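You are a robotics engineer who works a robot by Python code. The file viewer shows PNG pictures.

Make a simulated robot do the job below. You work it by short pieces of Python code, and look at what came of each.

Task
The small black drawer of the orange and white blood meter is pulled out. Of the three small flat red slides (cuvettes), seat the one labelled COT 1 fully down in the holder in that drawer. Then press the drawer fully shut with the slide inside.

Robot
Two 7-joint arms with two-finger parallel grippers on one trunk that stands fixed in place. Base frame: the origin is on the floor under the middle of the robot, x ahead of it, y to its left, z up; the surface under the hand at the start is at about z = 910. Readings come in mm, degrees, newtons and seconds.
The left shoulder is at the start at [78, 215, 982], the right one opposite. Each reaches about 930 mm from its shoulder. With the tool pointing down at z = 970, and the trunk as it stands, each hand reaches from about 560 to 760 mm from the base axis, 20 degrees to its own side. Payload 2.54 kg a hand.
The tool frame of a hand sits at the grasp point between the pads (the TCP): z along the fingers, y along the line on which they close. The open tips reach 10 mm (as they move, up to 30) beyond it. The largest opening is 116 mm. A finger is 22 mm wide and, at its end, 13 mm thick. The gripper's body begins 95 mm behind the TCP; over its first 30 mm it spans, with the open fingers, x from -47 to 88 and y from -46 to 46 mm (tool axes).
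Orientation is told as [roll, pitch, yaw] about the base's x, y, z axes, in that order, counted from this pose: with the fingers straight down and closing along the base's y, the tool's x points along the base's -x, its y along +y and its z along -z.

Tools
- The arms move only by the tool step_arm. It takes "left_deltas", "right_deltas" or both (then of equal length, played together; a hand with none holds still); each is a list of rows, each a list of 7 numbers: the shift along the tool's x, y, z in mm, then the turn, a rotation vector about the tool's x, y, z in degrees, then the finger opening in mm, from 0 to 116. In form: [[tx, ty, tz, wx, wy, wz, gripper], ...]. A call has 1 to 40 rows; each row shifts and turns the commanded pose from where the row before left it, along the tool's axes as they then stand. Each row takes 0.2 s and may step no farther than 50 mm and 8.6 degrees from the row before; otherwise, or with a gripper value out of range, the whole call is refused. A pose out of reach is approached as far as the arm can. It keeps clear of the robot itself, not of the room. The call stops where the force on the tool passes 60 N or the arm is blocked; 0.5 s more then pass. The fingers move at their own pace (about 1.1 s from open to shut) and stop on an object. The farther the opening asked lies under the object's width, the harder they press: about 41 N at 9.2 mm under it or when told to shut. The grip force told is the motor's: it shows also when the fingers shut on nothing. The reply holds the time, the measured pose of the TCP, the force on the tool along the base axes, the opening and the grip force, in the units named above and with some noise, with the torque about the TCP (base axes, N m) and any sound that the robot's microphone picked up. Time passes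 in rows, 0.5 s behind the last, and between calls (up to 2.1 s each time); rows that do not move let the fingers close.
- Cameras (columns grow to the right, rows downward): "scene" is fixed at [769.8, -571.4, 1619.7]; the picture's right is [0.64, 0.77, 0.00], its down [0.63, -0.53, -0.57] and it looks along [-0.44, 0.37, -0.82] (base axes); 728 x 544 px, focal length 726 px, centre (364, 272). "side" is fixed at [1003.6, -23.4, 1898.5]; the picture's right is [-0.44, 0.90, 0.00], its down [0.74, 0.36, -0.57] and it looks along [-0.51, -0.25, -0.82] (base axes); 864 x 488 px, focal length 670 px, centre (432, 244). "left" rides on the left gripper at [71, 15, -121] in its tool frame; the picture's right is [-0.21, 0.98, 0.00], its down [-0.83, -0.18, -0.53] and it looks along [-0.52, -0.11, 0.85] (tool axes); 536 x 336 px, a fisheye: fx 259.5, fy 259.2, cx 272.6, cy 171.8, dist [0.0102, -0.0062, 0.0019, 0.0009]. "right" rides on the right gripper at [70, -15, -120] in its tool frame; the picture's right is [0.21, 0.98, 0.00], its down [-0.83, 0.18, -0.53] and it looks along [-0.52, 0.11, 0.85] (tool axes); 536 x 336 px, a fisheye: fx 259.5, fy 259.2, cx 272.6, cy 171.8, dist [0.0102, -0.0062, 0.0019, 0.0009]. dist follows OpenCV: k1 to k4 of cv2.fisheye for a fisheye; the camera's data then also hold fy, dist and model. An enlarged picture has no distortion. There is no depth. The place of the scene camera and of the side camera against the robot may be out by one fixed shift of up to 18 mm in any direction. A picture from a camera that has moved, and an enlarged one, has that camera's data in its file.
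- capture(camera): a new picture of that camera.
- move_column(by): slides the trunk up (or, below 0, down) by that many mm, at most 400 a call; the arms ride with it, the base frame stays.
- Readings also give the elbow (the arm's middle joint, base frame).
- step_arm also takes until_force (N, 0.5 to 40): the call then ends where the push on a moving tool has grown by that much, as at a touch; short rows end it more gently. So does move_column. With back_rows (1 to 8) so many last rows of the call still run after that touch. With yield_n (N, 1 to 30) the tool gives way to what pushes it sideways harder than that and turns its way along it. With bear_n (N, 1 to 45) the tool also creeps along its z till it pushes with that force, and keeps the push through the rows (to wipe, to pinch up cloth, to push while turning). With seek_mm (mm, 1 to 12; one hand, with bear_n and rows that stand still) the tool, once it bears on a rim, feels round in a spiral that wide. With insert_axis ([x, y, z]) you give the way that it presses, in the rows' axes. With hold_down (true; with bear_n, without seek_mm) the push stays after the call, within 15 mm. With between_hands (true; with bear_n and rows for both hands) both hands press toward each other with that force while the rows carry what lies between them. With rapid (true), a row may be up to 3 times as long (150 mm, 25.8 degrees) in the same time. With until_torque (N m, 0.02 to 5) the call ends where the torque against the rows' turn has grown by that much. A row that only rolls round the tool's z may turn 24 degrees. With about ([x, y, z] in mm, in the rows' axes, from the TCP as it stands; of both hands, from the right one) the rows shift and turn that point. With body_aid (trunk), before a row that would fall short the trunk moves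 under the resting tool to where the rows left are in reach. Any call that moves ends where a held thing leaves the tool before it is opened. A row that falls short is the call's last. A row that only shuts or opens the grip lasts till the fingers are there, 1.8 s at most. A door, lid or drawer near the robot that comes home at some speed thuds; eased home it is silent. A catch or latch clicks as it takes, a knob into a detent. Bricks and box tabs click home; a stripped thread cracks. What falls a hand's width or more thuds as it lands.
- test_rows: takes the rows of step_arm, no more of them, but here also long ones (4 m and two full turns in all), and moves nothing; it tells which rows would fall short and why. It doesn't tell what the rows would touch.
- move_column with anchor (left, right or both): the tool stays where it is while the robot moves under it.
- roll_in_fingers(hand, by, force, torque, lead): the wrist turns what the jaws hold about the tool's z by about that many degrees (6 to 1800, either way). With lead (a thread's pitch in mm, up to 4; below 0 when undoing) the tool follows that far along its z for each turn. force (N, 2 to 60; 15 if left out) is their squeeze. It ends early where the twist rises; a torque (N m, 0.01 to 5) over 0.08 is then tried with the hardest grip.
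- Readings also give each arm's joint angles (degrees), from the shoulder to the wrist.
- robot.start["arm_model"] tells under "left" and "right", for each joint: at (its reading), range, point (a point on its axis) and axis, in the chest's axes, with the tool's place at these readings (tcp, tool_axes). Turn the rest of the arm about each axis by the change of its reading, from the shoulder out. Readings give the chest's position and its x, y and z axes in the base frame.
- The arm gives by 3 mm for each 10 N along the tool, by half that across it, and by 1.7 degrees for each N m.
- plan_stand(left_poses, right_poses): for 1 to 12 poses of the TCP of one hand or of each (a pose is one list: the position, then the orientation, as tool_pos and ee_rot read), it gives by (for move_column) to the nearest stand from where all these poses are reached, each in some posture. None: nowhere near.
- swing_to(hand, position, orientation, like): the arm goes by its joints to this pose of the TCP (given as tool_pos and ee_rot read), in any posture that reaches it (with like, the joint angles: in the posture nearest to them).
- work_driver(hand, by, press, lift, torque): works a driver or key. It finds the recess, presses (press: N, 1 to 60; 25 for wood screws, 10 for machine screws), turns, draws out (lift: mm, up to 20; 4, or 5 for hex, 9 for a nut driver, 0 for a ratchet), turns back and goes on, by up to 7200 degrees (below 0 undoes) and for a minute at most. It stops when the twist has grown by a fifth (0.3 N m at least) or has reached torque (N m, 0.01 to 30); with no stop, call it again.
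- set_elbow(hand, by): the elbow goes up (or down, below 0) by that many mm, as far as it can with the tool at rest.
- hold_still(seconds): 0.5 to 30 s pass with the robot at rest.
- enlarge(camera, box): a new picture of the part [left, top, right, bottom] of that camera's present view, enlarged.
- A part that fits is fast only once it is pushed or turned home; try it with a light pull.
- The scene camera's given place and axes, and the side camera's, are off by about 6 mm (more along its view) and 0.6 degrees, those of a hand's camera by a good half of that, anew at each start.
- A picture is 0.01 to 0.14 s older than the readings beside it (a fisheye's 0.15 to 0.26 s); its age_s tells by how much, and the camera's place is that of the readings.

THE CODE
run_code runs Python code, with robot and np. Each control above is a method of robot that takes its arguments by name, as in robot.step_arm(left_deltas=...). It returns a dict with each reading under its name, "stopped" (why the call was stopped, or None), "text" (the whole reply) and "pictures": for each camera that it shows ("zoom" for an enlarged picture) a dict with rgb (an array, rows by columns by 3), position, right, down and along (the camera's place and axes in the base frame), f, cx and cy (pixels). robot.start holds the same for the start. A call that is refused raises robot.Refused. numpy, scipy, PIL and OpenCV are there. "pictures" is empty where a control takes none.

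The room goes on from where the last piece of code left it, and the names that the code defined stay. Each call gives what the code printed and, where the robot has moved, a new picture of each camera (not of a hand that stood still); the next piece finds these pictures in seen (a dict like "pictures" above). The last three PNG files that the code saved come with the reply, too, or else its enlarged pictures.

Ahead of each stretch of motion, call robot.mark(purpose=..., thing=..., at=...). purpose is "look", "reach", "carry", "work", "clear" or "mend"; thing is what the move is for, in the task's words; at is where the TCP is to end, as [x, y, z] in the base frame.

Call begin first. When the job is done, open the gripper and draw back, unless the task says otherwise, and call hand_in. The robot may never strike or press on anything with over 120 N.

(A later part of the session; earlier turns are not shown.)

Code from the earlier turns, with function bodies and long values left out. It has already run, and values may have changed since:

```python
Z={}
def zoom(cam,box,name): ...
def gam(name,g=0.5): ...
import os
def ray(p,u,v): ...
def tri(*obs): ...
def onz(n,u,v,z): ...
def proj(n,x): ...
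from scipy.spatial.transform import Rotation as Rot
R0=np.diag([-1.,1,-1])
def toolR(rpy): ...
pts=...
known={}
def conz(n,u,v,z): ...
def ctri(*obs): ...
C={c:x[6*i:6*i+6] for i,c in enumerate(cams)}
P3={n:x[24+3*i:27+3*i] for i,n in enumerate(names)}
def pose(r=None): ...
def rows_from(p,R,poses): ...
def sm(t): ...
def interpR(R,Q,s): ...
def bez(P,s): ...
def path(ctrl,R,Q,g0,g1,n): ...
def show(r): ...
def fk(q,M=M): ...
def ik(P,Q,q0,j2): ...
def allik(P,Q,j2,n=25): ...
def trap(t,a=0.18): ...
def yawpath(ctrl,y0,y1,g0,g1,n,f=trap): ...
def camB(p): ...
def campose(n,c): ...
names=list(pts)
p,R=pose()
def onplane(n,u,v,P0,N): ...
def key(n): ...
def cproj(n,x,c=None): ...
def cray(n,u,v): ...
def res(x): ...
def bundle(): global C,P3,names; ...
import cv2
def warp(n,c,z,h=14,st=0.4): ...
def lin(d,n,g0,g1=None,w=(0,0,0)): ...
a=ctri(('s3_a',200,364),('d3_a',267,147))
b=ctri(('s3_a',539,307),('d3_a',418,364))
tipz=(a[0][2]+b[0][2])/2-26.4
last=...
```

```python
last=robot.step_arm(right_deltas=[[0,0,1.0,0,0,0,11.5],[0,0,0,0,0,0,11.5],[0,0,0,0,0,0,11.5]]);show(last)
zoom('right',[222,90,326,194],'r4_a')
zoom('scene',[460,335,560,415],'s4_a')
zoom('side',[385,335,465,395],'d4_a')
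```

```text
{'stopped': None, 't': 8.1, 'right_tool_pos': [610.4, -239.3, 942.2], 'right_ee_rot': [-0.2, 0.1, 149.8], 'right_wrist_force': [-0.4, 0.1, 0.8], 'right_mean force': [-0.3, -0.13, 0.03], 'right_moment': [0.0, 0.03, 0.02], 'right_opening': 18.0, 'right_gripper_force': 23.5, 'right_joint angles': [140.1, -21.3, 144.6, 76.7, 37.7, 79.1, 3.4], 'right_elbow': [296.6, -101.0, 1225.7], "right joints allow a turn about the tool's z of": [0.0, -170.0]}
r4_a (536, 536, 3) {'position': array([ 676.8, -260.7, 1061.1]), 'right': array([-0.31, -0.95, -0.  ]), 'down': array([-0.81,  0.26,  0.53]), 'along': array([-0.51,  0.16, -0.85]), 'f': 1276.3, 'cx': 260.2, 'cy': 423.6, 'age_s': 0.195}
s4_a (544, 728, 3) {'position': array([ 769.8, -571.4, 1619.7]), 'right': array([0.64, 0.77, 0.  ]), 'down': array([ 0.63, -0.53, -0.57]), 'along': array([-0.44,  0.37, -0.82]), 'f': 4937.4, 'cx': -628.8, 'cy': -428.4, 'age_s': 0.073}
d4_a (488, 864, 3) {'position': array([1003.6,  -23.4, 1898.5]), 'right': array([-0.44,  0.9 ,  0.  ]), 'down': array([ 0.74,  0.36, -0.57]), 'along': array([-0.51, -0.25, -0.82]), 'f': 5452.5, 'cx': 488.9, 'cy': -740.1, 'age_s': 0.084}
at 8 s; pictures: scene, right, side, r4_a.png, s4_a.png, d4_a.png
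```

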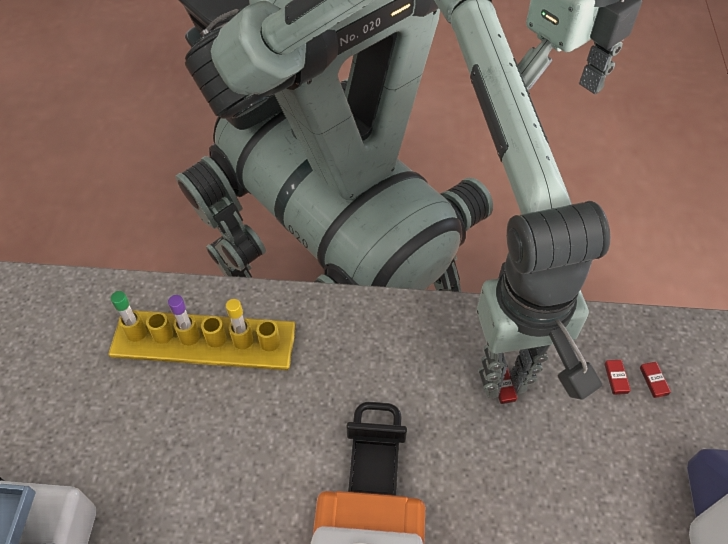

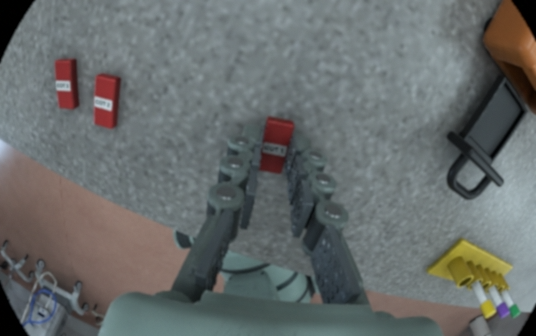

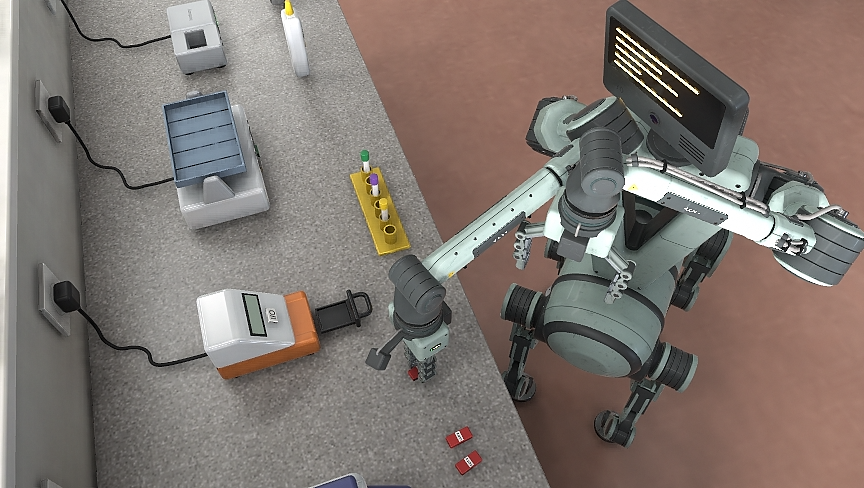

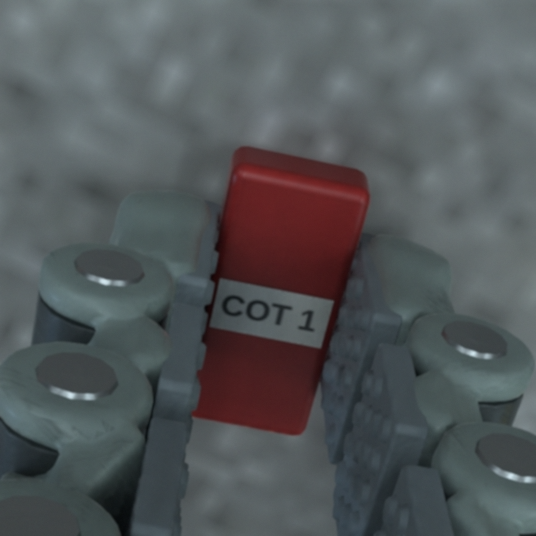

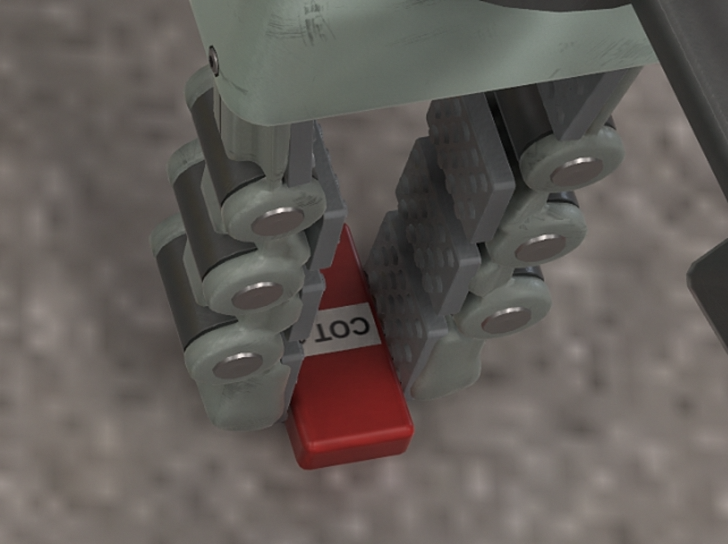

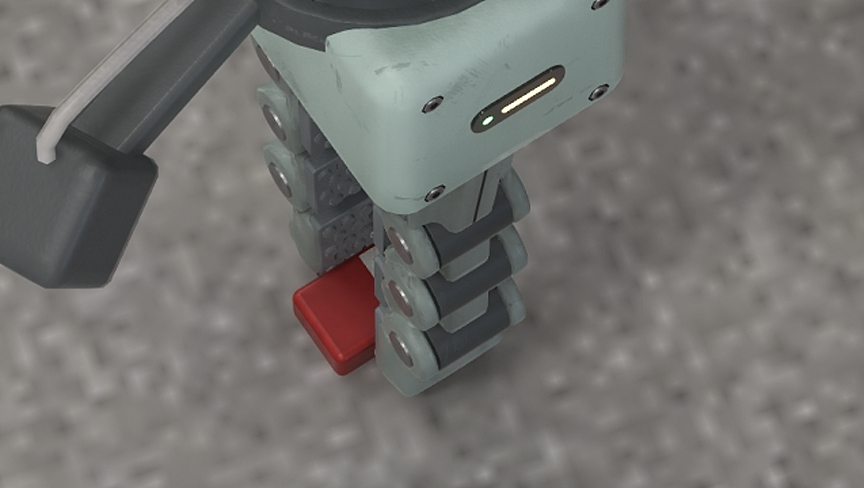

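```python
cp=np.array([609.6,-239.3,942.2]);cR=toolR([0,0,149.9])
T=np.array([590.5,-406.3,972.])
rows=rows_from(cp,cR,yawpath([cp,cp+[0,0,80],T+[0,0,78],T],149.9,135,11.5,11.5,16,f=sm))
t=robot.test_rows(right_deltas=rows)['text'];print(t)
if 'every row' in t:
    robot.mark(purpose='carry',thing='red slide COT 1',at=[590.5,-406.3,957])
    last=robot.step_arm(right_deltas=rows);show(last)
    zoom('right',[202,70,346,214],'r5_a');gam('r5_a',0.6);os.remove('r5_a.png')
    zoom('side',[295,275,385,345],'d5_a');gam('d5_a',0.6);os.remove('d5_a.png')
    zoom('left',[70,160,145,240],'l5_a');gam('l5_a',0.6);os.remove('l5_a.png')
```

```text
every row is in reach
{'stopped': None, 't': 11.7, 'right_tool_pos': [588.4, -404.2, 968.6], 'right_ee_rot': [0.1, -0.2, 135.2], 'right_wrist_force': [0.0, -1.0, 0.0], 'right_moment': [0.0, -0.01, -0.02], 'right_opening': 18.0, 'right_gripper_force': 24.1, 'right_joint angles': [134.8, -8.3, 127.5, 69.7, 38.9, 85.2, 1.1], 'right_elbow': [333.3, -179.9, 1219.4], "right joints allow a turn about the tool's z of": [180.0, -180.0]}
r5_a (536, 536, 3) {'position': array([ 647.7, -443. , 1088.2]), 'right': array([-0.53, -0.85, -0.  ]), 'down': array([-0.71,  0.45,  0.54]), 'along': array([-0.45,  0.29, -0.84]), 'f': 893.1, 'cx': 262.3, 'cy': 382.4, 'age_s': 0.212}
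d5_a (488, 864, 3) {'position': array([1003.6,  -23.4, 1898.5]), 'right': array([-0.44,  0.9 ,  0.  ]), 'down': array([ 0.74,  0.36, -0.57]), 'along': array([-0.51, -0.25, -0.82]), 'f': 4673.5, 'cx': 1073.4, 'cy': -216.1, 'age_s': 0.1}
l5_a (536, 536, 3) {'position': array([ 404.8,  -59.8, 1238.4]), 'right': array([ 0.21,  0.98, -0.  ]), 'down': array([ 0.83, -0.18,  0.53]), 'along': array([ 0.52, -0.12, -0.85]), 'f': 1115.4, 'cx': 1132.2, 'cy': 109.2, 'age_s': 0.165}
at 12 s; pictures: scene, right, side, r5_a_g.png, d5_a_g.png, l5_a_g.png
```

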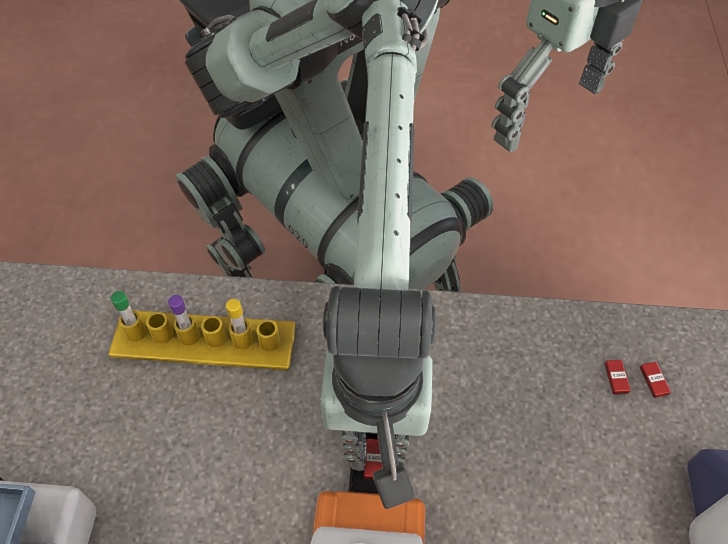

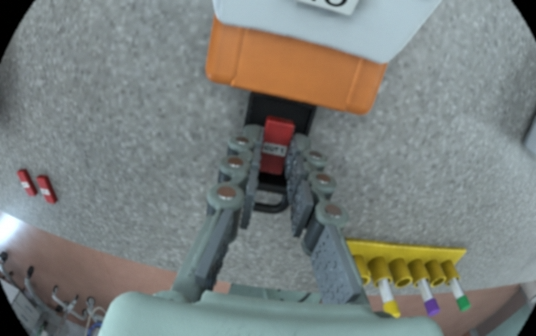

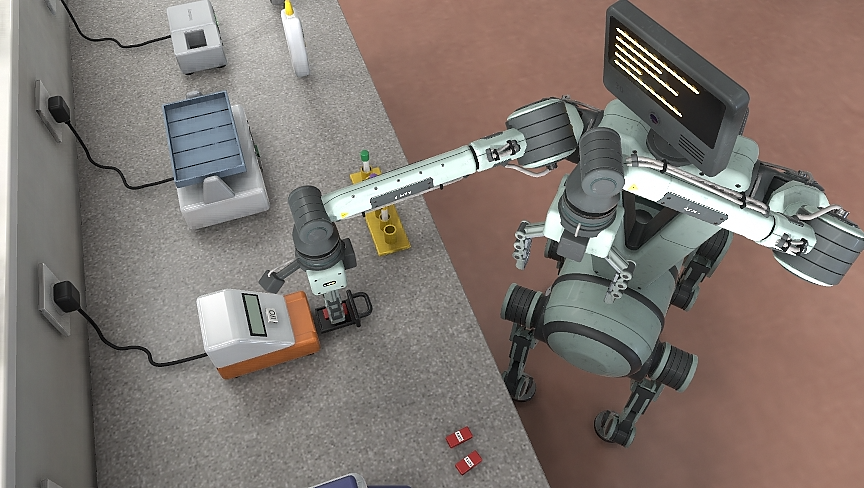

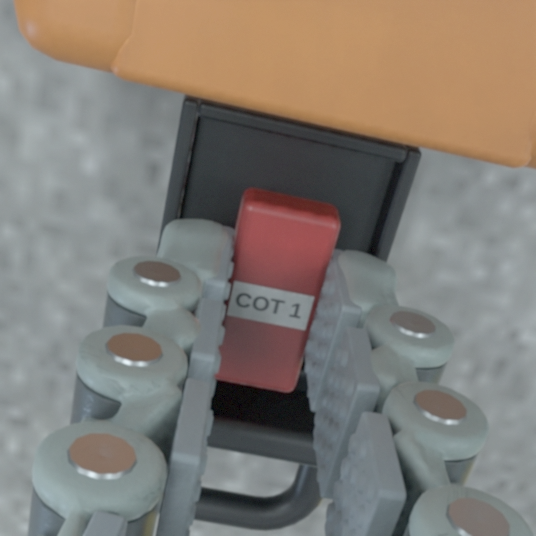

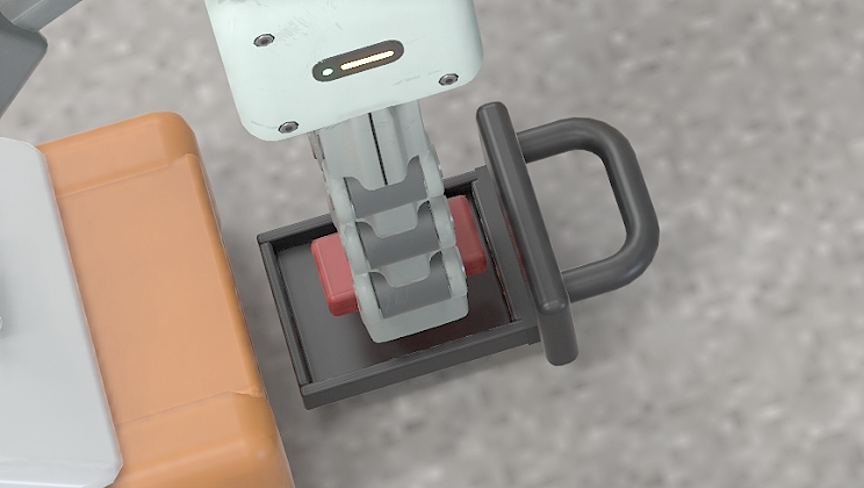

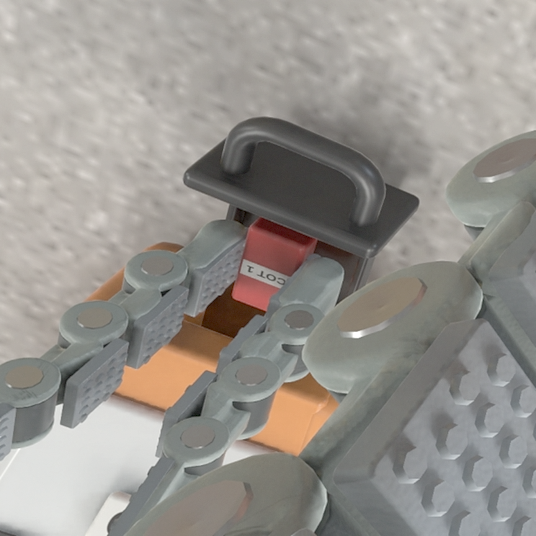

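```python
zoom('scene',[342,430,408,500],'s5_a');gam('s5_a',0.6);os.remove('s5_a.png')
TC=np.mean([P3[k] for k in ('rimF1','rimF2','rimR1','rimR2')],0);RT=toolR([0,0,135]);print(TC)
C['r5']=C['r2']
for l in ([('d5_a',311,240),('l5_a',232,296)],[('d5_a',331,305),('l5_a',284,316)]):
    x,e=ctri(*l);print(x,e,RT.T@(x-TC))
for z in (944,945,946):
    print(z,[RT.T@(conz('d5_a',u,v,z)-TC) for u,v in ((310,240),(330,306),(486,260),(465,195))])
print('hand cam rim',[RT.T@(conz('r5_a',u,v,930)-TC) for u,v in ((199,115),(403,162))])
print('hand cam label',[RT.T@(conz('r5_a',u,v,945)-TC) for u,v in ((233,282),(314,297),(306,331),(227,315))])
```

```text
s5_a (544, 728, 3) {'position': array([ 769.8, -571.4, 1619.7]), 'right': array([0.64, 0.77, 0.  ]), 'down': array([ 0.63, -0.53, -0.57]), 'along': array([-0.44,  0.37, -0.82]), 'f': 5642.7, 'cx': 278.5, 'cy': -1227.9, 'age_s': 0.09}
[ 589.54 -405.4   930.1 ]
[ 594.53 -423.35  944.58] [0.4 0.4] [ 16.22   9.16 -14.48]
[ 606.86 -410.83  944.49] [0.96 0.96] [ 16.08  -8.41 -14.39]
944 [array([ 16.4 ,   9.11, -13.9 ]), array([ 16.24,  -9.41, -13.9 ]), array([-21.13,  -9.51, -13.9 ]), array([-21.03,   8.95, -13.9 ])]
945 [array([ 16.41,   8.52, -14.9 ]), array([ 16.26,  -9.98, -14.9 ]), array([-21.08, -10.07, -14.9 ]), array([-20.97,   8.37, -14.9 ])]
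946 [array([ 16.42,   7.94, -15.9 ]), array([ 16.27, -10.55, -15.9 ]), array([-21.03, -10.64, -15.9 ]), array([-20.92,   7.78, -15.9 ])]
hand cam rim [array([ 24.26, -15.48,   0.1 ]), array([23.5 , 22.91,  0.1 ])]
hand cam label [array([  0.23,  -4.3 , -14.9 ]), array([  0.27,  10.77, -14.9 ]), array([ -6.93,  11.  , -14.9 ]), array([ -6.62,  -4.09, -14.9 ])]
at 12 s; pictures: s5_a_g.png
```

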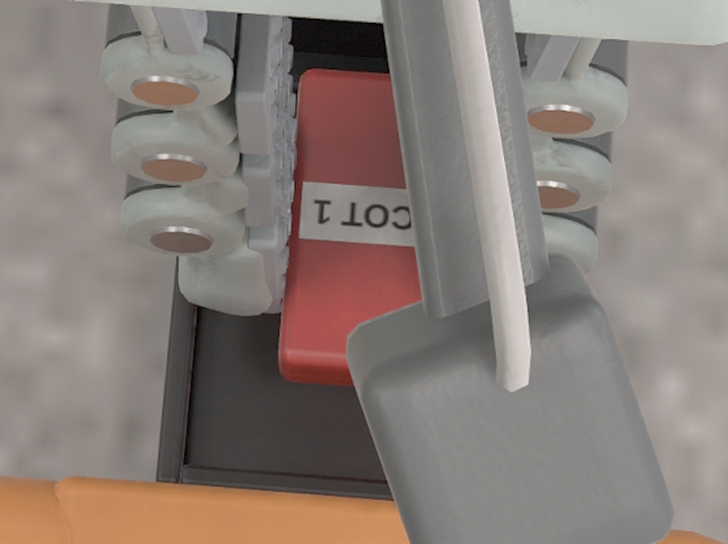

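```python
dz=[2.5,3,2.5,1.5,1,1,1,1,1,1,1,1];dx=[.6,.7,.4]+[0]*9
last=robot.step_arm(right_deltas=[[a,0,b,0,0,0,11.5] for a,b in zip(dx,dz)],until_force=3);print(last['text'])
zoom('right',[202,70,346,214],'r6_a');gam('r6_a',0.6);os.remove('r6_a.png')
zoom('side',[295,275,385,345],'d6_a');gam('d6_a',0.6);os.remove('d6_a.png')
zoom('scene',[342,430,408,500],'s6_a');gam('s6_a',0.6);os.remove('s6_a.png')
```

```text
t: 14.1
left_tool_pos: [476.3, -75.8, 1116.0]
left_ee_rot: [-0.1, -0.1, 0.1]
left_wrist_force: [-0.5, 0.3, 0.2]
left_moment: [0.02, -0.02, -0.01]
left_opening: 116.1
left_gripper_force: 0.0
left_joint angles: [128.6, 1.3, -82.3, 60.4, 122.1, -114.2, 69.0]
left_elbow: [349.6, 206.8, 1205.0]
right_tool_pos: [590.9, -407.4, 957.6]
right_ee_rot: [0.1, -0.1, 135.2]
right_wrist_force: [-1.2, -0.7, -0.6]
right_moment: [-0.12, 0.0, -0.01]
right_opening: 18.0
right_gripper_force: 23.7
right_joint angles: [133.9, -8.3, 127.5, 70.3, 39.5, 84.0, 0.8]
right_elbow: [339.9, -180.1, 1214.4]
right joints allow a turn about the tool's z of: [180.0, -180.0]
trunk travel left (down, up): [-218.0, 71.0]
chest position: [48.1, -0.7, 980.7]
chest axes: [[1.0, 0.0, 0.0002], [0.0, 1.0, 0.0001], [-0.0002, -0.0001, 1.0]]
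stopped in row 10 (right hand): the force on the tool changed by as much as was asked; the commanded pose now lies on the row's line, as far along as the tool got
r6_a (536, 536, 3) {'position': array([ 650.2, -445.4, 1079.8]), 'right': array([-0.54, -0.84, -0.  ]), 'down': array([-0.71,  0.45,  0.53]), 'along': array([-0.45,  0.29, -0.85]), 'f': 893.1, 'cx': 262.3, 'cy': 382.4, 'age_s': 0.199}
d6_a (488, 864, 3) {'position': array([1003.6,  -23.4, 1898.5]), 'right': array([-0.44,  0.9 ,  0.  ]), 'down': array([ 0.74,  0.36, -0.57]), 'along': array([-0.51, -0.25, -0.82]), 'f': 4673.5, 'cx': 1073.4, 'cy': -216.1, 'age_s': 0.121}
s6_a (544, 728, 3) {'position': array([ 769.8, -571.4, 1619.7]), 'right': array([0.64, 0.77, 0.  ]), 'down': array([ 0.63, -0.53, -0.57]), 'along': array([-0.44,  0.37, -0.82]), 'f': 5642.7, 'cx': 278.5, 'cy': -1227.9, 'age_s': 0.11}
at 14 s; pictures: scene, right, side, r6_a_g.png, d6_a_g.png, s6_a_g.png
```

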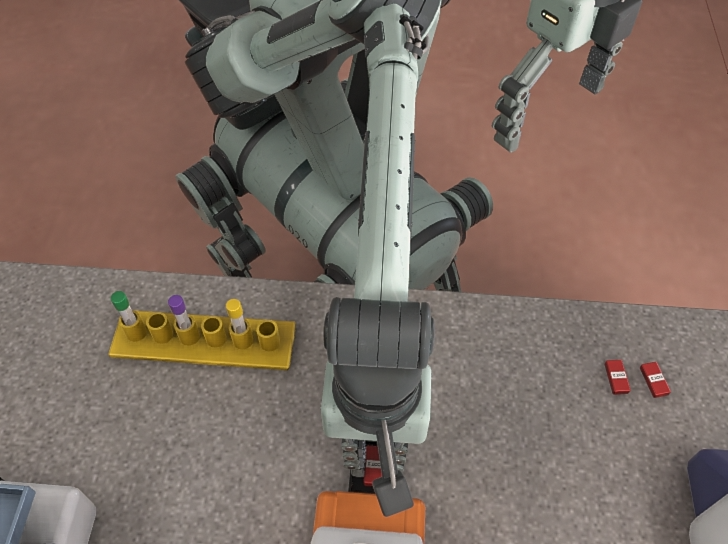

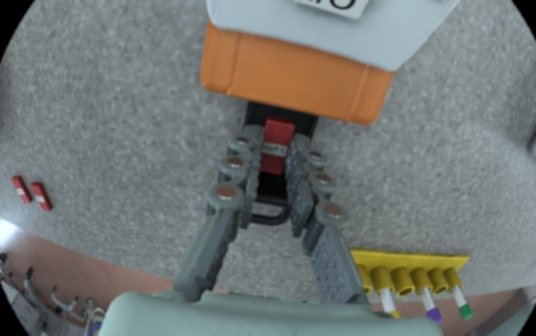

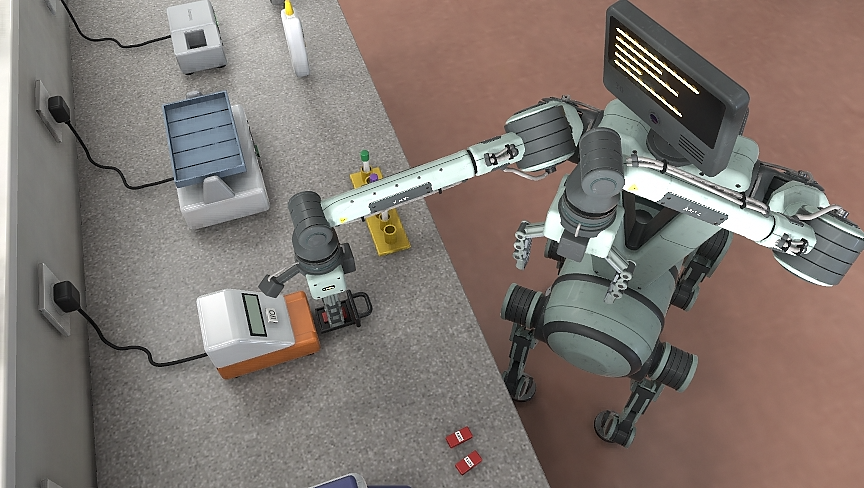

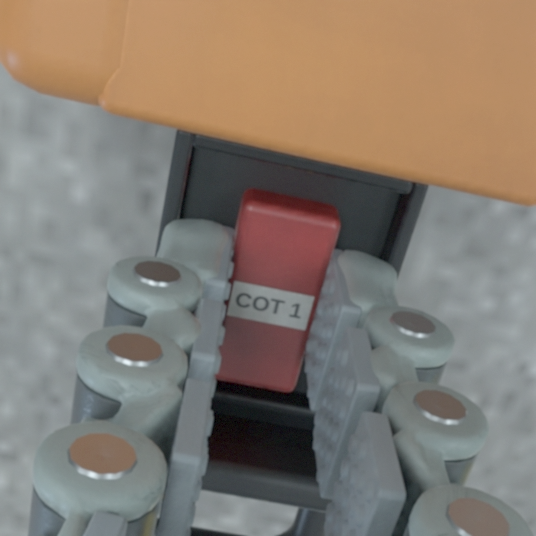

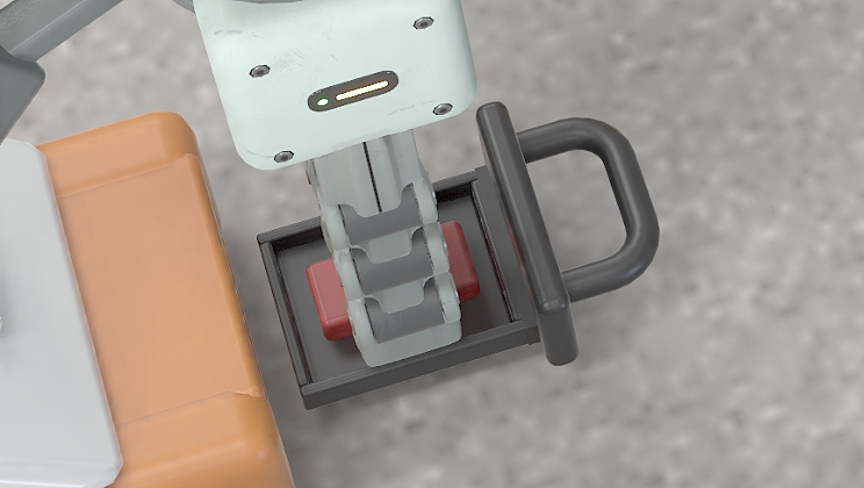

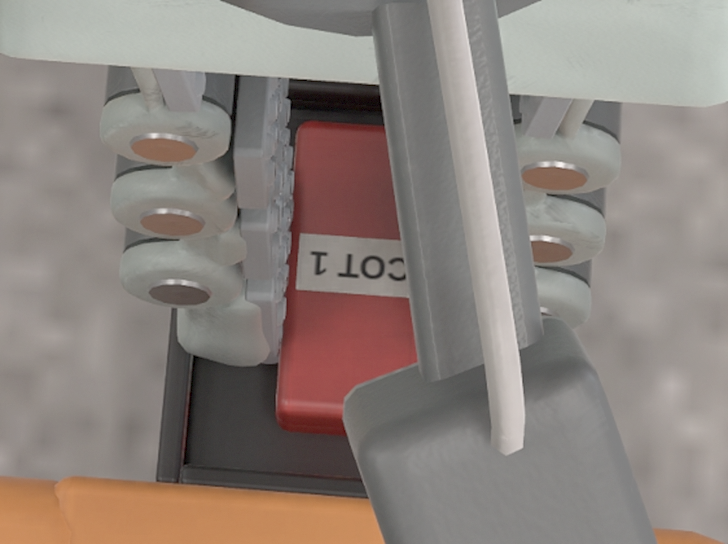

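```python
x,e=ctri(('s6_a',281,409),('d6_a',308,267));print('slide top corner',x,e,RT.T@(x-TC))
x,e=ctri(('s5_a',283,358),('d5_a',313,242));print('same when hovering',x,e,RT.T@(x-TC))
x,e=ctri(('s_a',344,411),('d_a',289,261));print('same on table',x,e)
for nm,l in (('handle bend1',[('s_dr',292,84),('d_dr',603,140),('r_dr',395,195),('l_dr',247,133)]),('handle bend2',[('s_dr',446,92),('d_dr',634,255),('r_dr',453,277),('l_dr',366,178)]),('bar',[('s_dr',368,73),('d_dr',631,194),('r_dr',431,232),('l_dr',310,146)])):
    x,e=ctri(*l);print(nm,x,e,RT.T@(x-TC))
print('meter face',RT.T@(conz('d_dr',235,275,953)-TC),RT.T@(conz('s_dr',345,472,954)-TC),'plate',RT.T@(P3['pl1']-TC),RT.T@(P3['pl2']-TC))
```

```text
slide top corner [ 596.88 -424.37  933.5 ] [0.18 0.18] [18.6   8.22 -3.41]
same when hovering [ 595.04 -422.47  944.17] [0.12 0.12] [ 15.96   8.18 -14.08]
same on table [ 619.78 -254.24  916.78] [0.3 0.3]
handle bend1 [ 538.14 -377.95  940.04] [1.5  1.69 1.38 2.2 ] [-55.76  16.94  -9.95]
handle bend2 [ 562.52 -354.63  939.29] [0.36 0.45 0.06 0.32] [-55.01 -16.8   -9.19]
bar [ 547.86 -364.36  939.21] [0.18 1.12 0.68 1.14] [-58.49   0.45  -9.11]
meter face [ 35.1    0.53 -22.9 ] [ 35.71  -1.01 -23.9 ] plate [-32.87  27.93 -17.61] [-33.13 -27.64 -17.64]
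at 14 s; pictures: none, as the robot has not moved
```

```python
cp=np.array([590.9,-407.4,957.6]);cR=toolR([0,0,135])
S=TC+RT@[-86,0.5,0];S[2]=956
c2=TC+RT@[-92,0.5,0];c2[2]=1022
ps=yawpath([cp,[cp[0],cp[1],1022],c2,S],135,135,23,23,12,f=sm)
gs=[23,23,23,23,18,13,8,3,3,3,3,3]
ps=[(a,b,g) for (a,b,_),g in zip(ps,gs)]
print(np.array([np.r_[(RT.T@(a-TC))[0],a[2]-30] for a,_,_ in ps]).T)
rows=rows_from(cp,cR,ps)
t=robot.test_rows(right_deltas=rows+[[10,0,0,0,0,0,3]]*9)['text'];print(t)
if 'every row' in t:
    robot.mark(purpose='clear',thing='red slide COT 1',at=[float(v) for v in cp])
    last=robot.step_arm(right_deltas=[[0,0,0,0,0,0,23]]);show(last)
    if last['right_opening']>21:
        robot.mark(purpose='reach',thing='black drawer of the blood meter',at=[float(v) for v in S])
        last=robot.step_arm(right_deltas=rows);show(last)
    zoom('right',[202,10,366,174],'r7_a');gam('r7_a',0.6);os.remove('r7_a.png')
    zoom('side',[295,275,385,345],'d7_a');gam('d7_a',0.6);os.remove('d7_a.png')
    zoom('scene',[342,430,408,500],'s7_a');gam('s7_a',0.6);os.remove('s7_a.png')
```

```text
[[  2.27   0.9   -3.79 -13.26 -27.32 -44.06 -60.53 -73.82 -82.2  -85.76
  -86.24 -86.  ]
 [931.33 940.85 953.06 964.67 972.85 975.7  972.55 964.05 952.11 939.58
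  929.82 926.  ]]
every row is in reach
{'stopped': None, 't': 19.3, 'right_tool_pos': [590.1, -406.1, 958.1], 'right_ee_rot': [0.0, -0.2, 134.9], 'right_wrist_force': [0.4, 0.0, -0.4], 'right_mean force': [-0.31, -0.13, 0.38], 'right_moment': [0.01, 0.0, 0.02], 'right_opening': 23.2, 'right_gripper_force': 0.0, 'right_joint angles': [133.8, -8.4, 127.5, 70.2, 39.6, 84.1, 1.3], 'right_elbow': [338.3, -181.1, 1213.6], "right joints allow a turn about the tool's z of": [180.0, -180.0]}
{'stopped': None, 't': 22.3, 'right_tool_pos': [527.1, -344.6, 956.1], 'right_ee_rot': [0.2, 0.2, 135.1], 'right_wrist_force': [0.2, -1.0, 0.4], 'right_moment': [-0.01, -0.04, -0.03], 'right_opening': 2.9, 'right_gripper_force': 0.1, 'right_joint angles': [142.3, -21.4, 129.1, 91.1, 41.6, 79.7, -2.8], 'right_elbow': [290.9, -101.1, 1236.9], "right joints allow a turn about the tool's z of": [10.0, -180.0]}
r7_a (536, 536, 3) {'position': array([ 587.3, -381.3, 1075.7]), 'right': array([-0.54, -0.84,  0.  ]), 'down': array([-0.71,  0.46,  0.53]), 'along': array([-0.45,  0.28, -0.85]), 'f': 700.7, 'cx': 228.0, 'cy': 529.5, 'age_s': 0.192}
d7_a (488, 864, 3) {'position': array([1003.6,  -23.4, 1898.5]), 'right': array([-0.44,  0.9 ,  0.  ]), 'down': array([ 0.74,  0.36, -0.57]), 'along': array([-0.51, -0.25, -0.82]), 'f': 4673.5, 'cx': 1073.4, 'cy': -216.1, 'age_s': 0.114}
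s7_a (544, 728, 3) {'position': array([ 769.8, -571.4, 1619.7]), 'right': array([0.64, 0.77, 0.  ]), 'down': array([ 0.63, -0.53, -0.57]), 'along': array([-0.44,  0.37, -0.82]), 'f': 5642.7, 'cx': 278.5, 'cy': -1227.9, 'age_s': 0.103}
at 22 s; pictures: scene, right, side, r7_a_g.png, d7_a_g.png, s7_a_g.png
```

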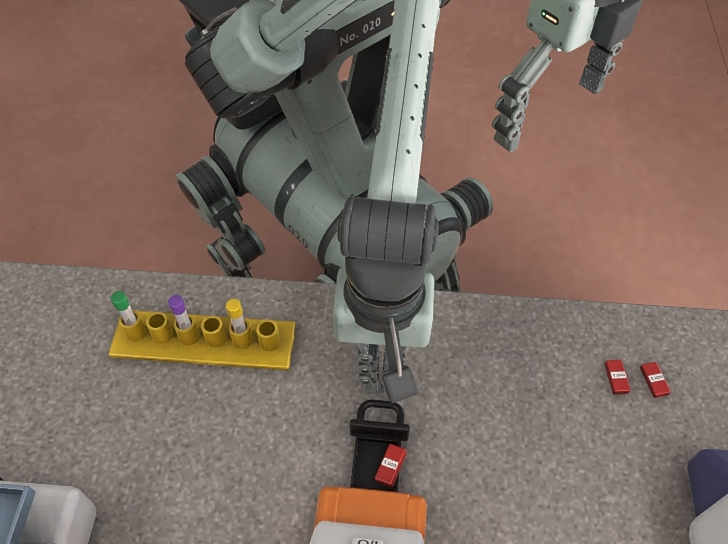

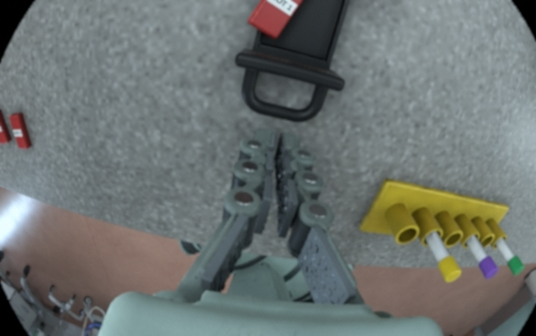

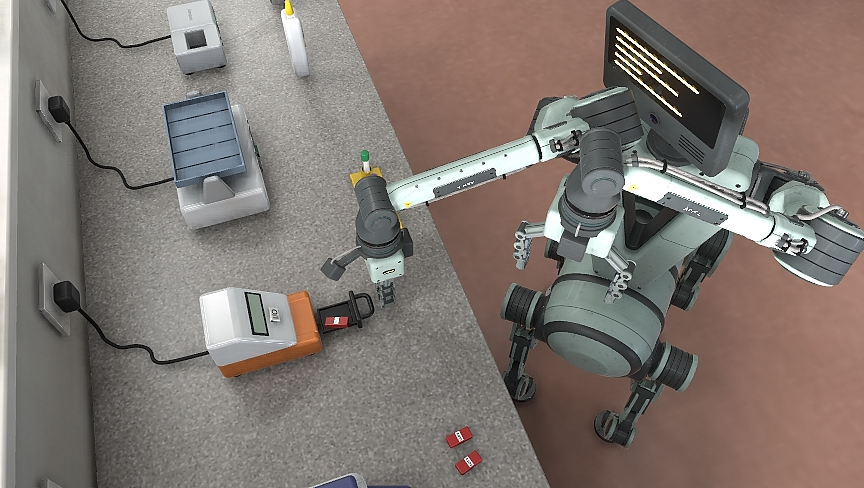

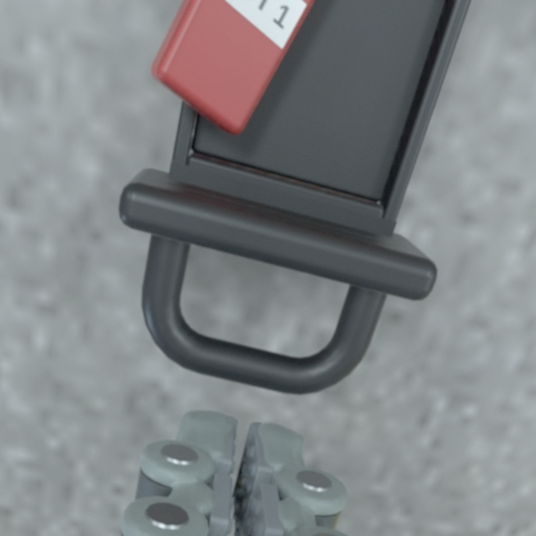

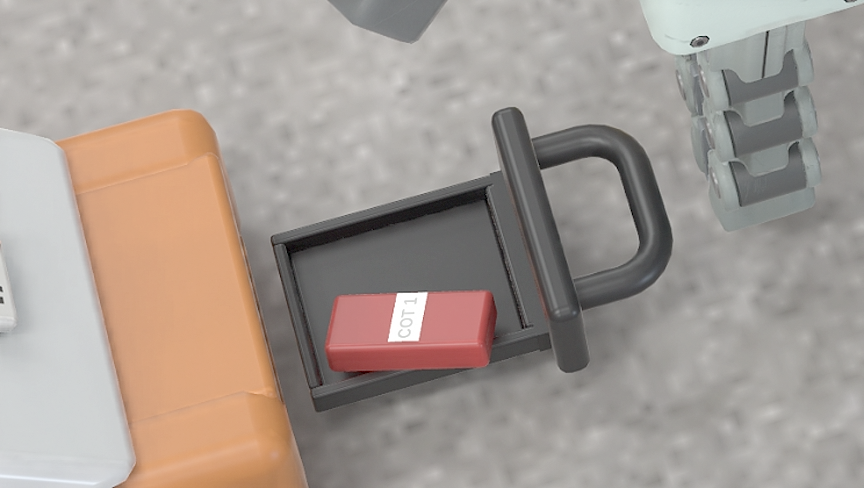

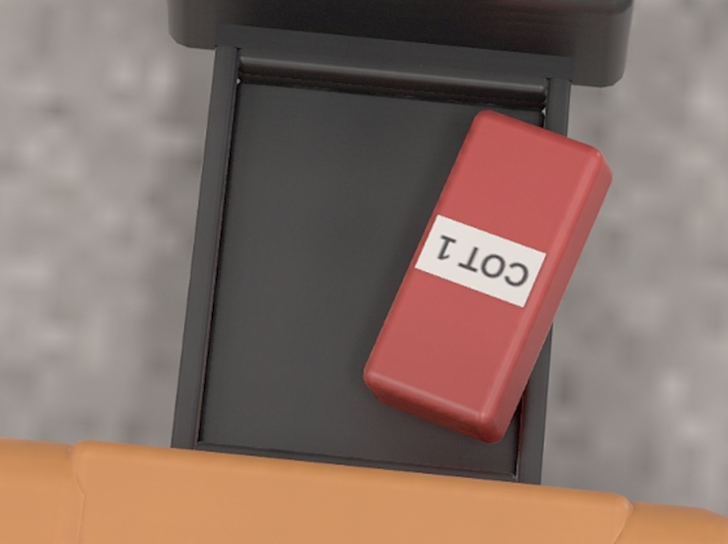

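```python
print(last['text']);print(last['pictures'].keys())
print(sorted(f for f in os.listdir('.') if f[0].isdigit())[-40:])
```

```text
t: 22.3
left_tool_pos: [476.4, -75.7, 1115.9]
left_ee_rot: [-0.1, -0.1, 0.0]
left_wrist_force: [-0.1, -0.1, -0.3]
left_moment: [0.01, -0.02, 0.0]
left_opening: 116.1
left_gripper_force: 0.1
left_joint angles: [128.6, 1.3, -82.3, 60.5, 122.1, -114.2, 69.0]
left_elbow: [349.6, 206.8, 1205.0]
right_tool_pos: [527.1, -344.6, 956.1]
right_ee_rot: [0.2, 0.2, 135.1]
right_wrist_force: [0.2, -1.0, 0.4]
right_moment: [-0.01, -0.04, -0.03]
right_opening: 2.9
right_gripper_force: 0.1
right_joint angles: [142.3, -21.4, 129.1, 91.1, 41.6, 79.7, -2.8]
right_elbow: [290.9, -101.1, 1236.9]
right joints allow a turn about the tool's z of: [10.0, -180.0]
trunk travel left (down, up): [-218.0, 71.0]
chest position: [48.3, -0.6, 980.7]
chest axes: [[1.0, 0.0, 0.0], [0.0, 1.0, 0.0], [0.0, 0.0, 1.0]]
dict_keys([])
[]
at 22 s; pictures: none, as the robot has not moved
```

```python
zoom('side',[310,295,365,338],'d8_a');gam('d8_a',0.7);os.remove('d8_a.png')
zoom('left',[70,160,145,240],'l8_a');gam('l8_a',0.6);os.remove('l8_a.png')
zoom('side',[185,270,385,390],'d8_m')
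```

```text
d8_a (488, 864, 3) {'position': array([1003.6,  -23.4, 1898.5]), 'right': array([-0.44,  0.9 ,  0.  ]), 'down': array([ 0.74,  0.36, -0.57]), 'along': array([-0.51, -0.25, -0.82]), 'f': 7608.1, 'cx': 1504.5, 'cy': -578.8, 'age_s': 0.114}
l8_a (536, 536, 3) {'position': array([ 404.8,  -59.8, 1238.3]), 'right': array([ 0.21,  0.98, -0.  ]), 'down': array([ 0.83, -0.18,  0.53]), 'along': array([ 0.52, -0.12, -0.85]), 'f': 1115.4, 'cx': 1132.2, 'cy': 109.2, 'age_s': 0.179}
d8_m (488, 864, 3) {'position': array([1003.6,  -23.4, 1898.5]), 'right': array([-0.44,  0.9 ,  0.  ]), 'down': array([ 0.74,  0.36, -0.57]), 'along': array([-0.51, -0.25, -0.82]), 'f': 2726.2, 'cx': 1029.8, 'cy': -105.7, 'age_s': 0.114}
at 22 s; pictures: d8_a_g.png, l8_a_g.png, d8_m.png
```

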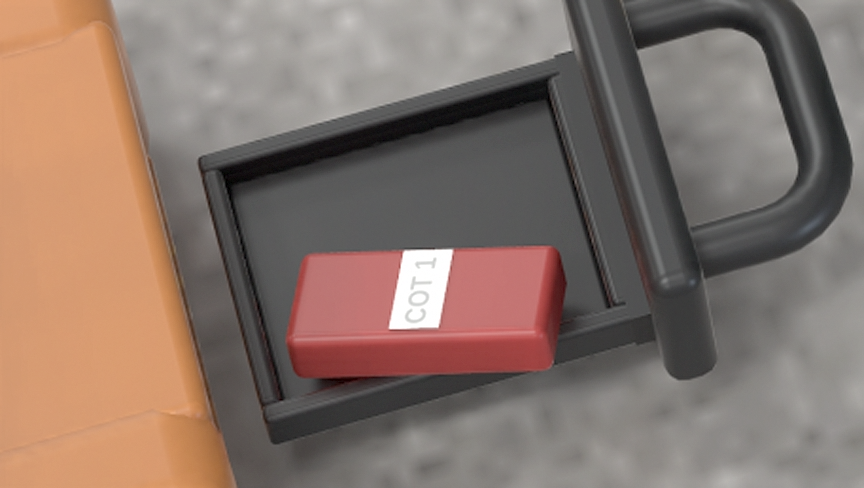

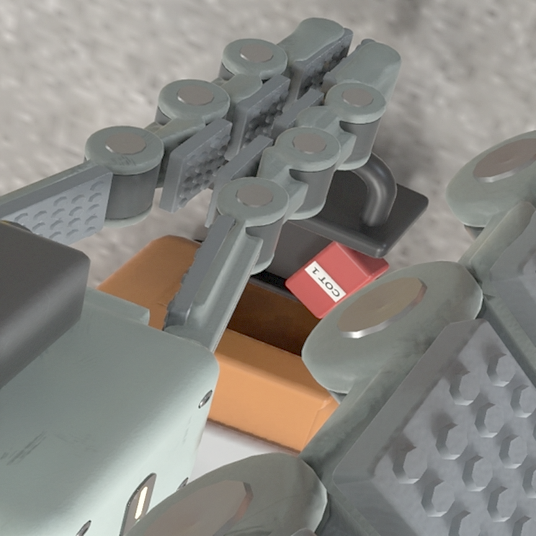

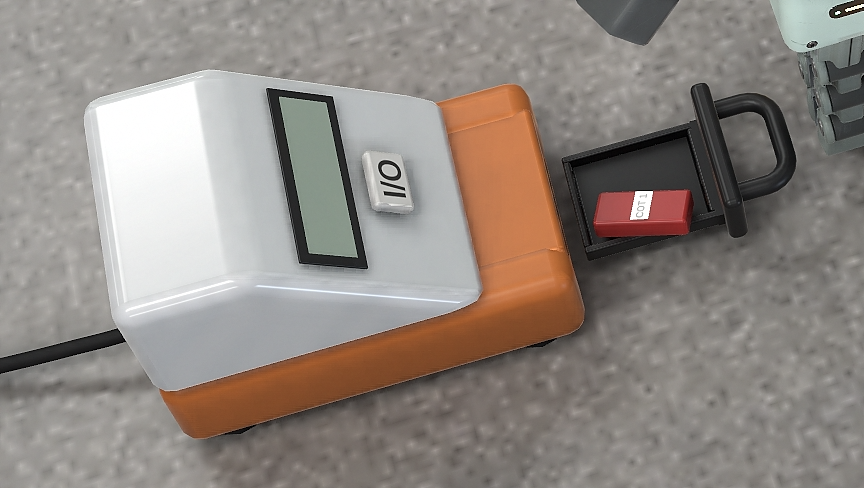

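```python
RB=np.array([RT[:,0],-RT[:,1],[0,0,1]]).T   # a: into meter, b: to the left, z up
def T_(x): return RB.T@(x-TC)
Q={}
for nm,l in (('rimF1',[('s7_a',238,49),('d8_a',557,73)]),('rimF2',[('s7_a',549,79),('d8_a',624,304)]),('rimR1',[('s7_a',197,443),('d8_a',219,169)]),('rimR2',[('s7_a',517,477),('d8_a',278,401)]),
 ('flF1',[('s7_a',239,83),('d8_a',551,97)]),
 ('lab1',[('s7_a',437,215),('d8_a',453,249),('l8_a',315,261)]),('lab2',[('s7_a',546,254),('d8_a',439,327),('l8_a',346,293)]),('lab3',[('s7_a',523,307),('d8_a',388,329),('l8_a',335,304)]),('lab4',[('s7_a',415,267),('d8_a',402,250),('l8_a',304,271)])):
    x,e=ctri(*l);Q[nm]=x;print(nm,x,e,T_(x), T_(P3[nm]) if nm[:3]!='lab' else '')
Lc=np.mean([Q['lab%d'%i] for i in (1,2,3,4)],0)
w=(Q['lab2']+Q['lab3']-Q['lab1']-Q['lab4']);w/=np.linalg.norm(w)
cs=[ctri(*l) for l in ([('s7_a',481,115),('d8_a',553,250)],[('s7_a',597,156),('d8_a',541,335)],[('s7_a',484,416),('d8_a',295,341)],[('s7_a',368,374),('d8_a',307,257)])]
for c in cs: print(T_(c[0]),c[1])
u=cs[2][0]+cs[3][0]-cs[0][0]-cs[1][0];u/=np.linalg.norm(u);nn=np.cross(u,w)
print('centre top',T_(Lc),'u',RB.T@u,'w',RB.T@w,'n',RB.T@nn)
for su in (1,-1):
    for sw in (1,-1): print(su,sw,'top',T_(Lc+u*19*su+w*9*sw),'bottom',T_(Lc+u*19*su+w*9*sw-9*nn))
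```

```text
rimF1 [ 557.09 -397.66  930.74] [0.03 0.03] [-28.42 -17.47   0.64] [-25.13 -19.78   0.58]
rimF2 [ 586.   -369.96  930.66] [0.06 0.06] [-27.57  22.56   0.56] [-25.33  20.02   0.17]
rimR1 [ 592.49 -434.24  930.06] [0.21 0.21] [ 22.48 -18.3   -0.03] [ 25.09 -19.95  -0.36]
rimR2 [ 621.21 -407.    930.02] [0.17 0.17] [23.52 21.27 -0.08] [25.37 19.71 -0.39]
flF1 [ 558.43 -398.81  924.4 ] [0.32 0.32] [-26.66 -17.34  -5.7 ] [-23.67 -19.78  -5.91]
lab1 [ 591.61 -394.48  936.84] [0.24 0.13 0.34] [-6.26  9.19  6.74] 
lab2 [ 604.89 -388.56  940.39] [0.43 0.08 0.5 ] [-1.05 22.76 10.3 ] 
lab3 [ 608.31 -395.08  940.57] [0.16 0.29 0.41] [ 5.97 20.57 10.47] 
lab4 [ 594.87 -401.    936.79] [0.24 0.15 0.38] [0.66 6.88 6.69] 
[-19.82  14.08   6.5 ] [0.05 0.05]
[-14.34  28.8   10.03] [0.15 0.15]
[18.87 16.74  7.34] [0.08 0.08]
[13.8   2.24  4.15] [0.02 0.02]
centre top [-0.17 14.85  8.55] u [ 0.94 -0.34 -0.07] w [0.35 0.9  0.24] n [-0.02 -0.25  0.97]
1 1 top [20.81 16.61  9.39] bottom [20.97 18.89  0.69]
1 -1 top [14.53  0.32  5.01] bottom [14.69  2.6  -3.69]
-1 1 top [-14.88  29.38  12.08] bottom [-14.72  31.66   3.38]
-1 -1 top [-21.16  13.09   7.7 ] bottom [-21.    15.37  -1.  ]
at 22 s; pictures: none, as the robot has not moved
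```

```python
a=ctri(('s4_a',237,366),('d4_a',279,180));b=ctri(('s4_a',506,321),('d4_a',400,346));print(a,b)
pinz=(a[0][2]+b[0][2])/2;print('pin over label',pinz-918.4,'tip z at release',pinz-27+16.7,'rim',TC[2])
TC2=np.mean([Q[k] for k in ('rimF1','rimF2','rimR1','rimR2')],0)
d=Q['rimR1']+Q['rimR2']-Q['rimF1']-Q['rimF2'];yaw2=180+np.degrees(np.arctan2(d[1],d[0]));print(TC2,yaw2)
n_=RB@np.array([-0.008,-0.252,0.968]);n_/=np.linalg.norm(n_)
u_=u-n_*(u@n_);u_/=np.linalg.norm(u_)
RG=np.array([u_,np.cross(-n_,u_),-n_]).T
print(Rot.from_matrix(RG@R0).as_euler('xyz',degrees=True))
G2=Lc+n_*25.3+[0.8,-1.1,0]
PG=G2+n_*16
cp=S.copy();cR=toolR([0,0,135])
N=18
ctrl=[cp,cp+RB@[-8,0,75],PG+n_*70,PG]
ps=[(bez(ctrl,sm(i/N)),interpR(cR,RG,sm(min(1,max(0,(i-2)/(N-4))))),min(27,3+24*i/9)) for i in range(1,N+1)]
print(np.array([T_(a+b[:,2]*30) for a,b,_ in ps]).T)
rows=rows_from(cp,cR,ps)
print(robot.test_rows(right_deltas=rows+[[0,0,4,0,0,0,27]]*4)['text'])
```

```text
(array([ 608.59, -263.18,  939.04]), array([0.04, 0.04])) (array([ 629.68, -226.91,  939.76]), array([0.23, 0.23]))
pin over label 20.998654431292948 tip z at release 929.098654431293 rim 930.0972753009994
[ 589.2  -402.21  930.37] 133.80647595757713
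[-13.89  -4.54 115.44]
[[-86.19 -86.47 -86.19 -84.59 -81.04 -75.18 -67.06 -57.09 -46.01 -34.71
  -24.15 -15.1   -8.09  -3.3   -0.53   0.7    1.04   1.08]
 [ -0.5   -0.54  -0.58  -0.61  -0.69  -0.83  -1.    -1.07  -0.93  -0.42
    0.55   2.02   3.91   6.08   8.25  10.08  11.33  11.79]
 [ -2.11   3.41  11.58  21.4   31.83  41.84  50.5   57.06  60.98  61.97
   60.04  55.48  48.89  41.11  33.15  26.16  21.28  19.48]]
every row is in reach
at 22 s; pictures: scene, side
```

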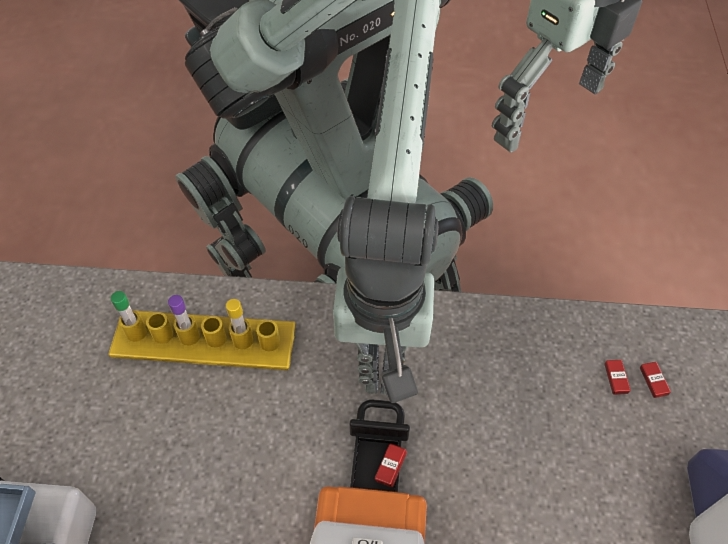

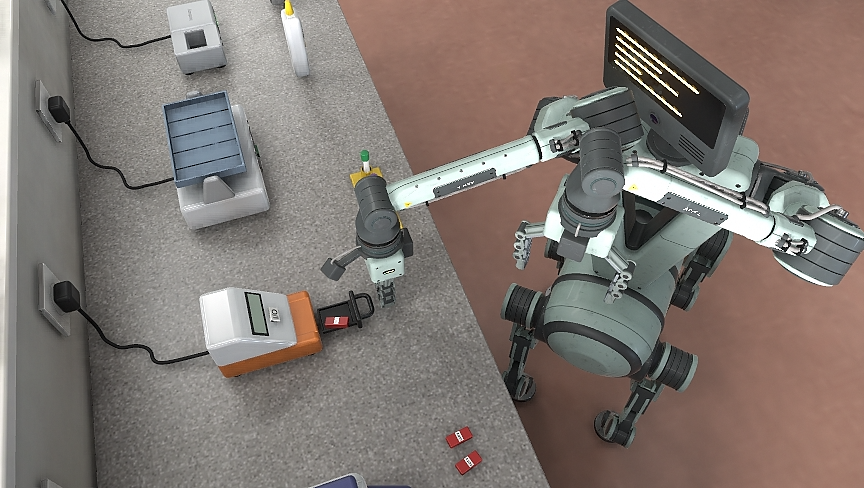

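```python
robot.mark(purpose='mend',thing='red slide COT 1',at=[float(v) for v in G2])
last=robot.step_arm(right_deltas=rows);show(last);print(PG)
zoom('right',[202,70,346,214],'r9_a');gam('r9_a',0.7);os.remove('r9_a.png')
zoom('side',[295,275,385,345],'d9_a');gam('d9_a',0.7);os.remove('d9_a.png')
zoom('scene',[332,415,432,500],'s9_a');gam('s9_a',0.7);os.remove('s9_a.png')
```

```text
{'stopped': None, 't': 26.2, 'right_tool_pos': [592.8, -401.1, 979.0], 'right_ee_rot': [-13.9, -4.3, 115.2], 'right_wrist_force': [-0.3, 0.4, -0.4], 'right_moment': [-0.02, 0.01, -0.01], 'right_opening': 27.1, 'right_gripper_force': 0.1, 'right_joint angles': [138.1, -6.6, 125.5, 75.8, 51.4, 83.4, 13.8], 'right_elbow': [320.3, -192.1, 1231.9], "right joints allow a turn about the tool's z of": [160.0, -190.0]}
[ 593.13 -403.    978.61]
r9_a (536, 536, 3) {'position': array([ 613.7, -478.5, 1093. ]), 'right': array([-0.77, -0.58, -0.25]), 'down': array([-0.61,  0.58,  0.54]), 'along': array([-0.17,  0.57, -0.81]), 'f': 893.1, 'cx': 262.3, 'cy': 382.4, 'age_s': 0.203}
d9_a (488, 864, 3) {'position': array([1003.6,  -23.4, 1898.5]), 'right': array([-0.44,  0.9 ,  0.  ]), 'down': array([ 0.74,  0.36, -0.57]), 'along': array([-0.51, -0.25, -0.82]), 'f': 4673.5, 'cx': 1073.4, 'cy': -216.1, 'age_s': 0.092}
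s9_a (544, 728, 3) {'position': array([ 769.8, -571.4, 1619.7]), 'right': array([0.64, 0.77, 0.  ]), 'down': array([ 0.63, -0.53, -0.57]), 'along': array([-0.44,  0.37, -0.82]), 'f': 4646.9, 'cx': 248.8, 'cy': -915.2, 'age_s': 0.081}
at 26 s; pictures: scene, right, side, r9_a_g.png, d9_a_g.png, s9_a_g.png
```

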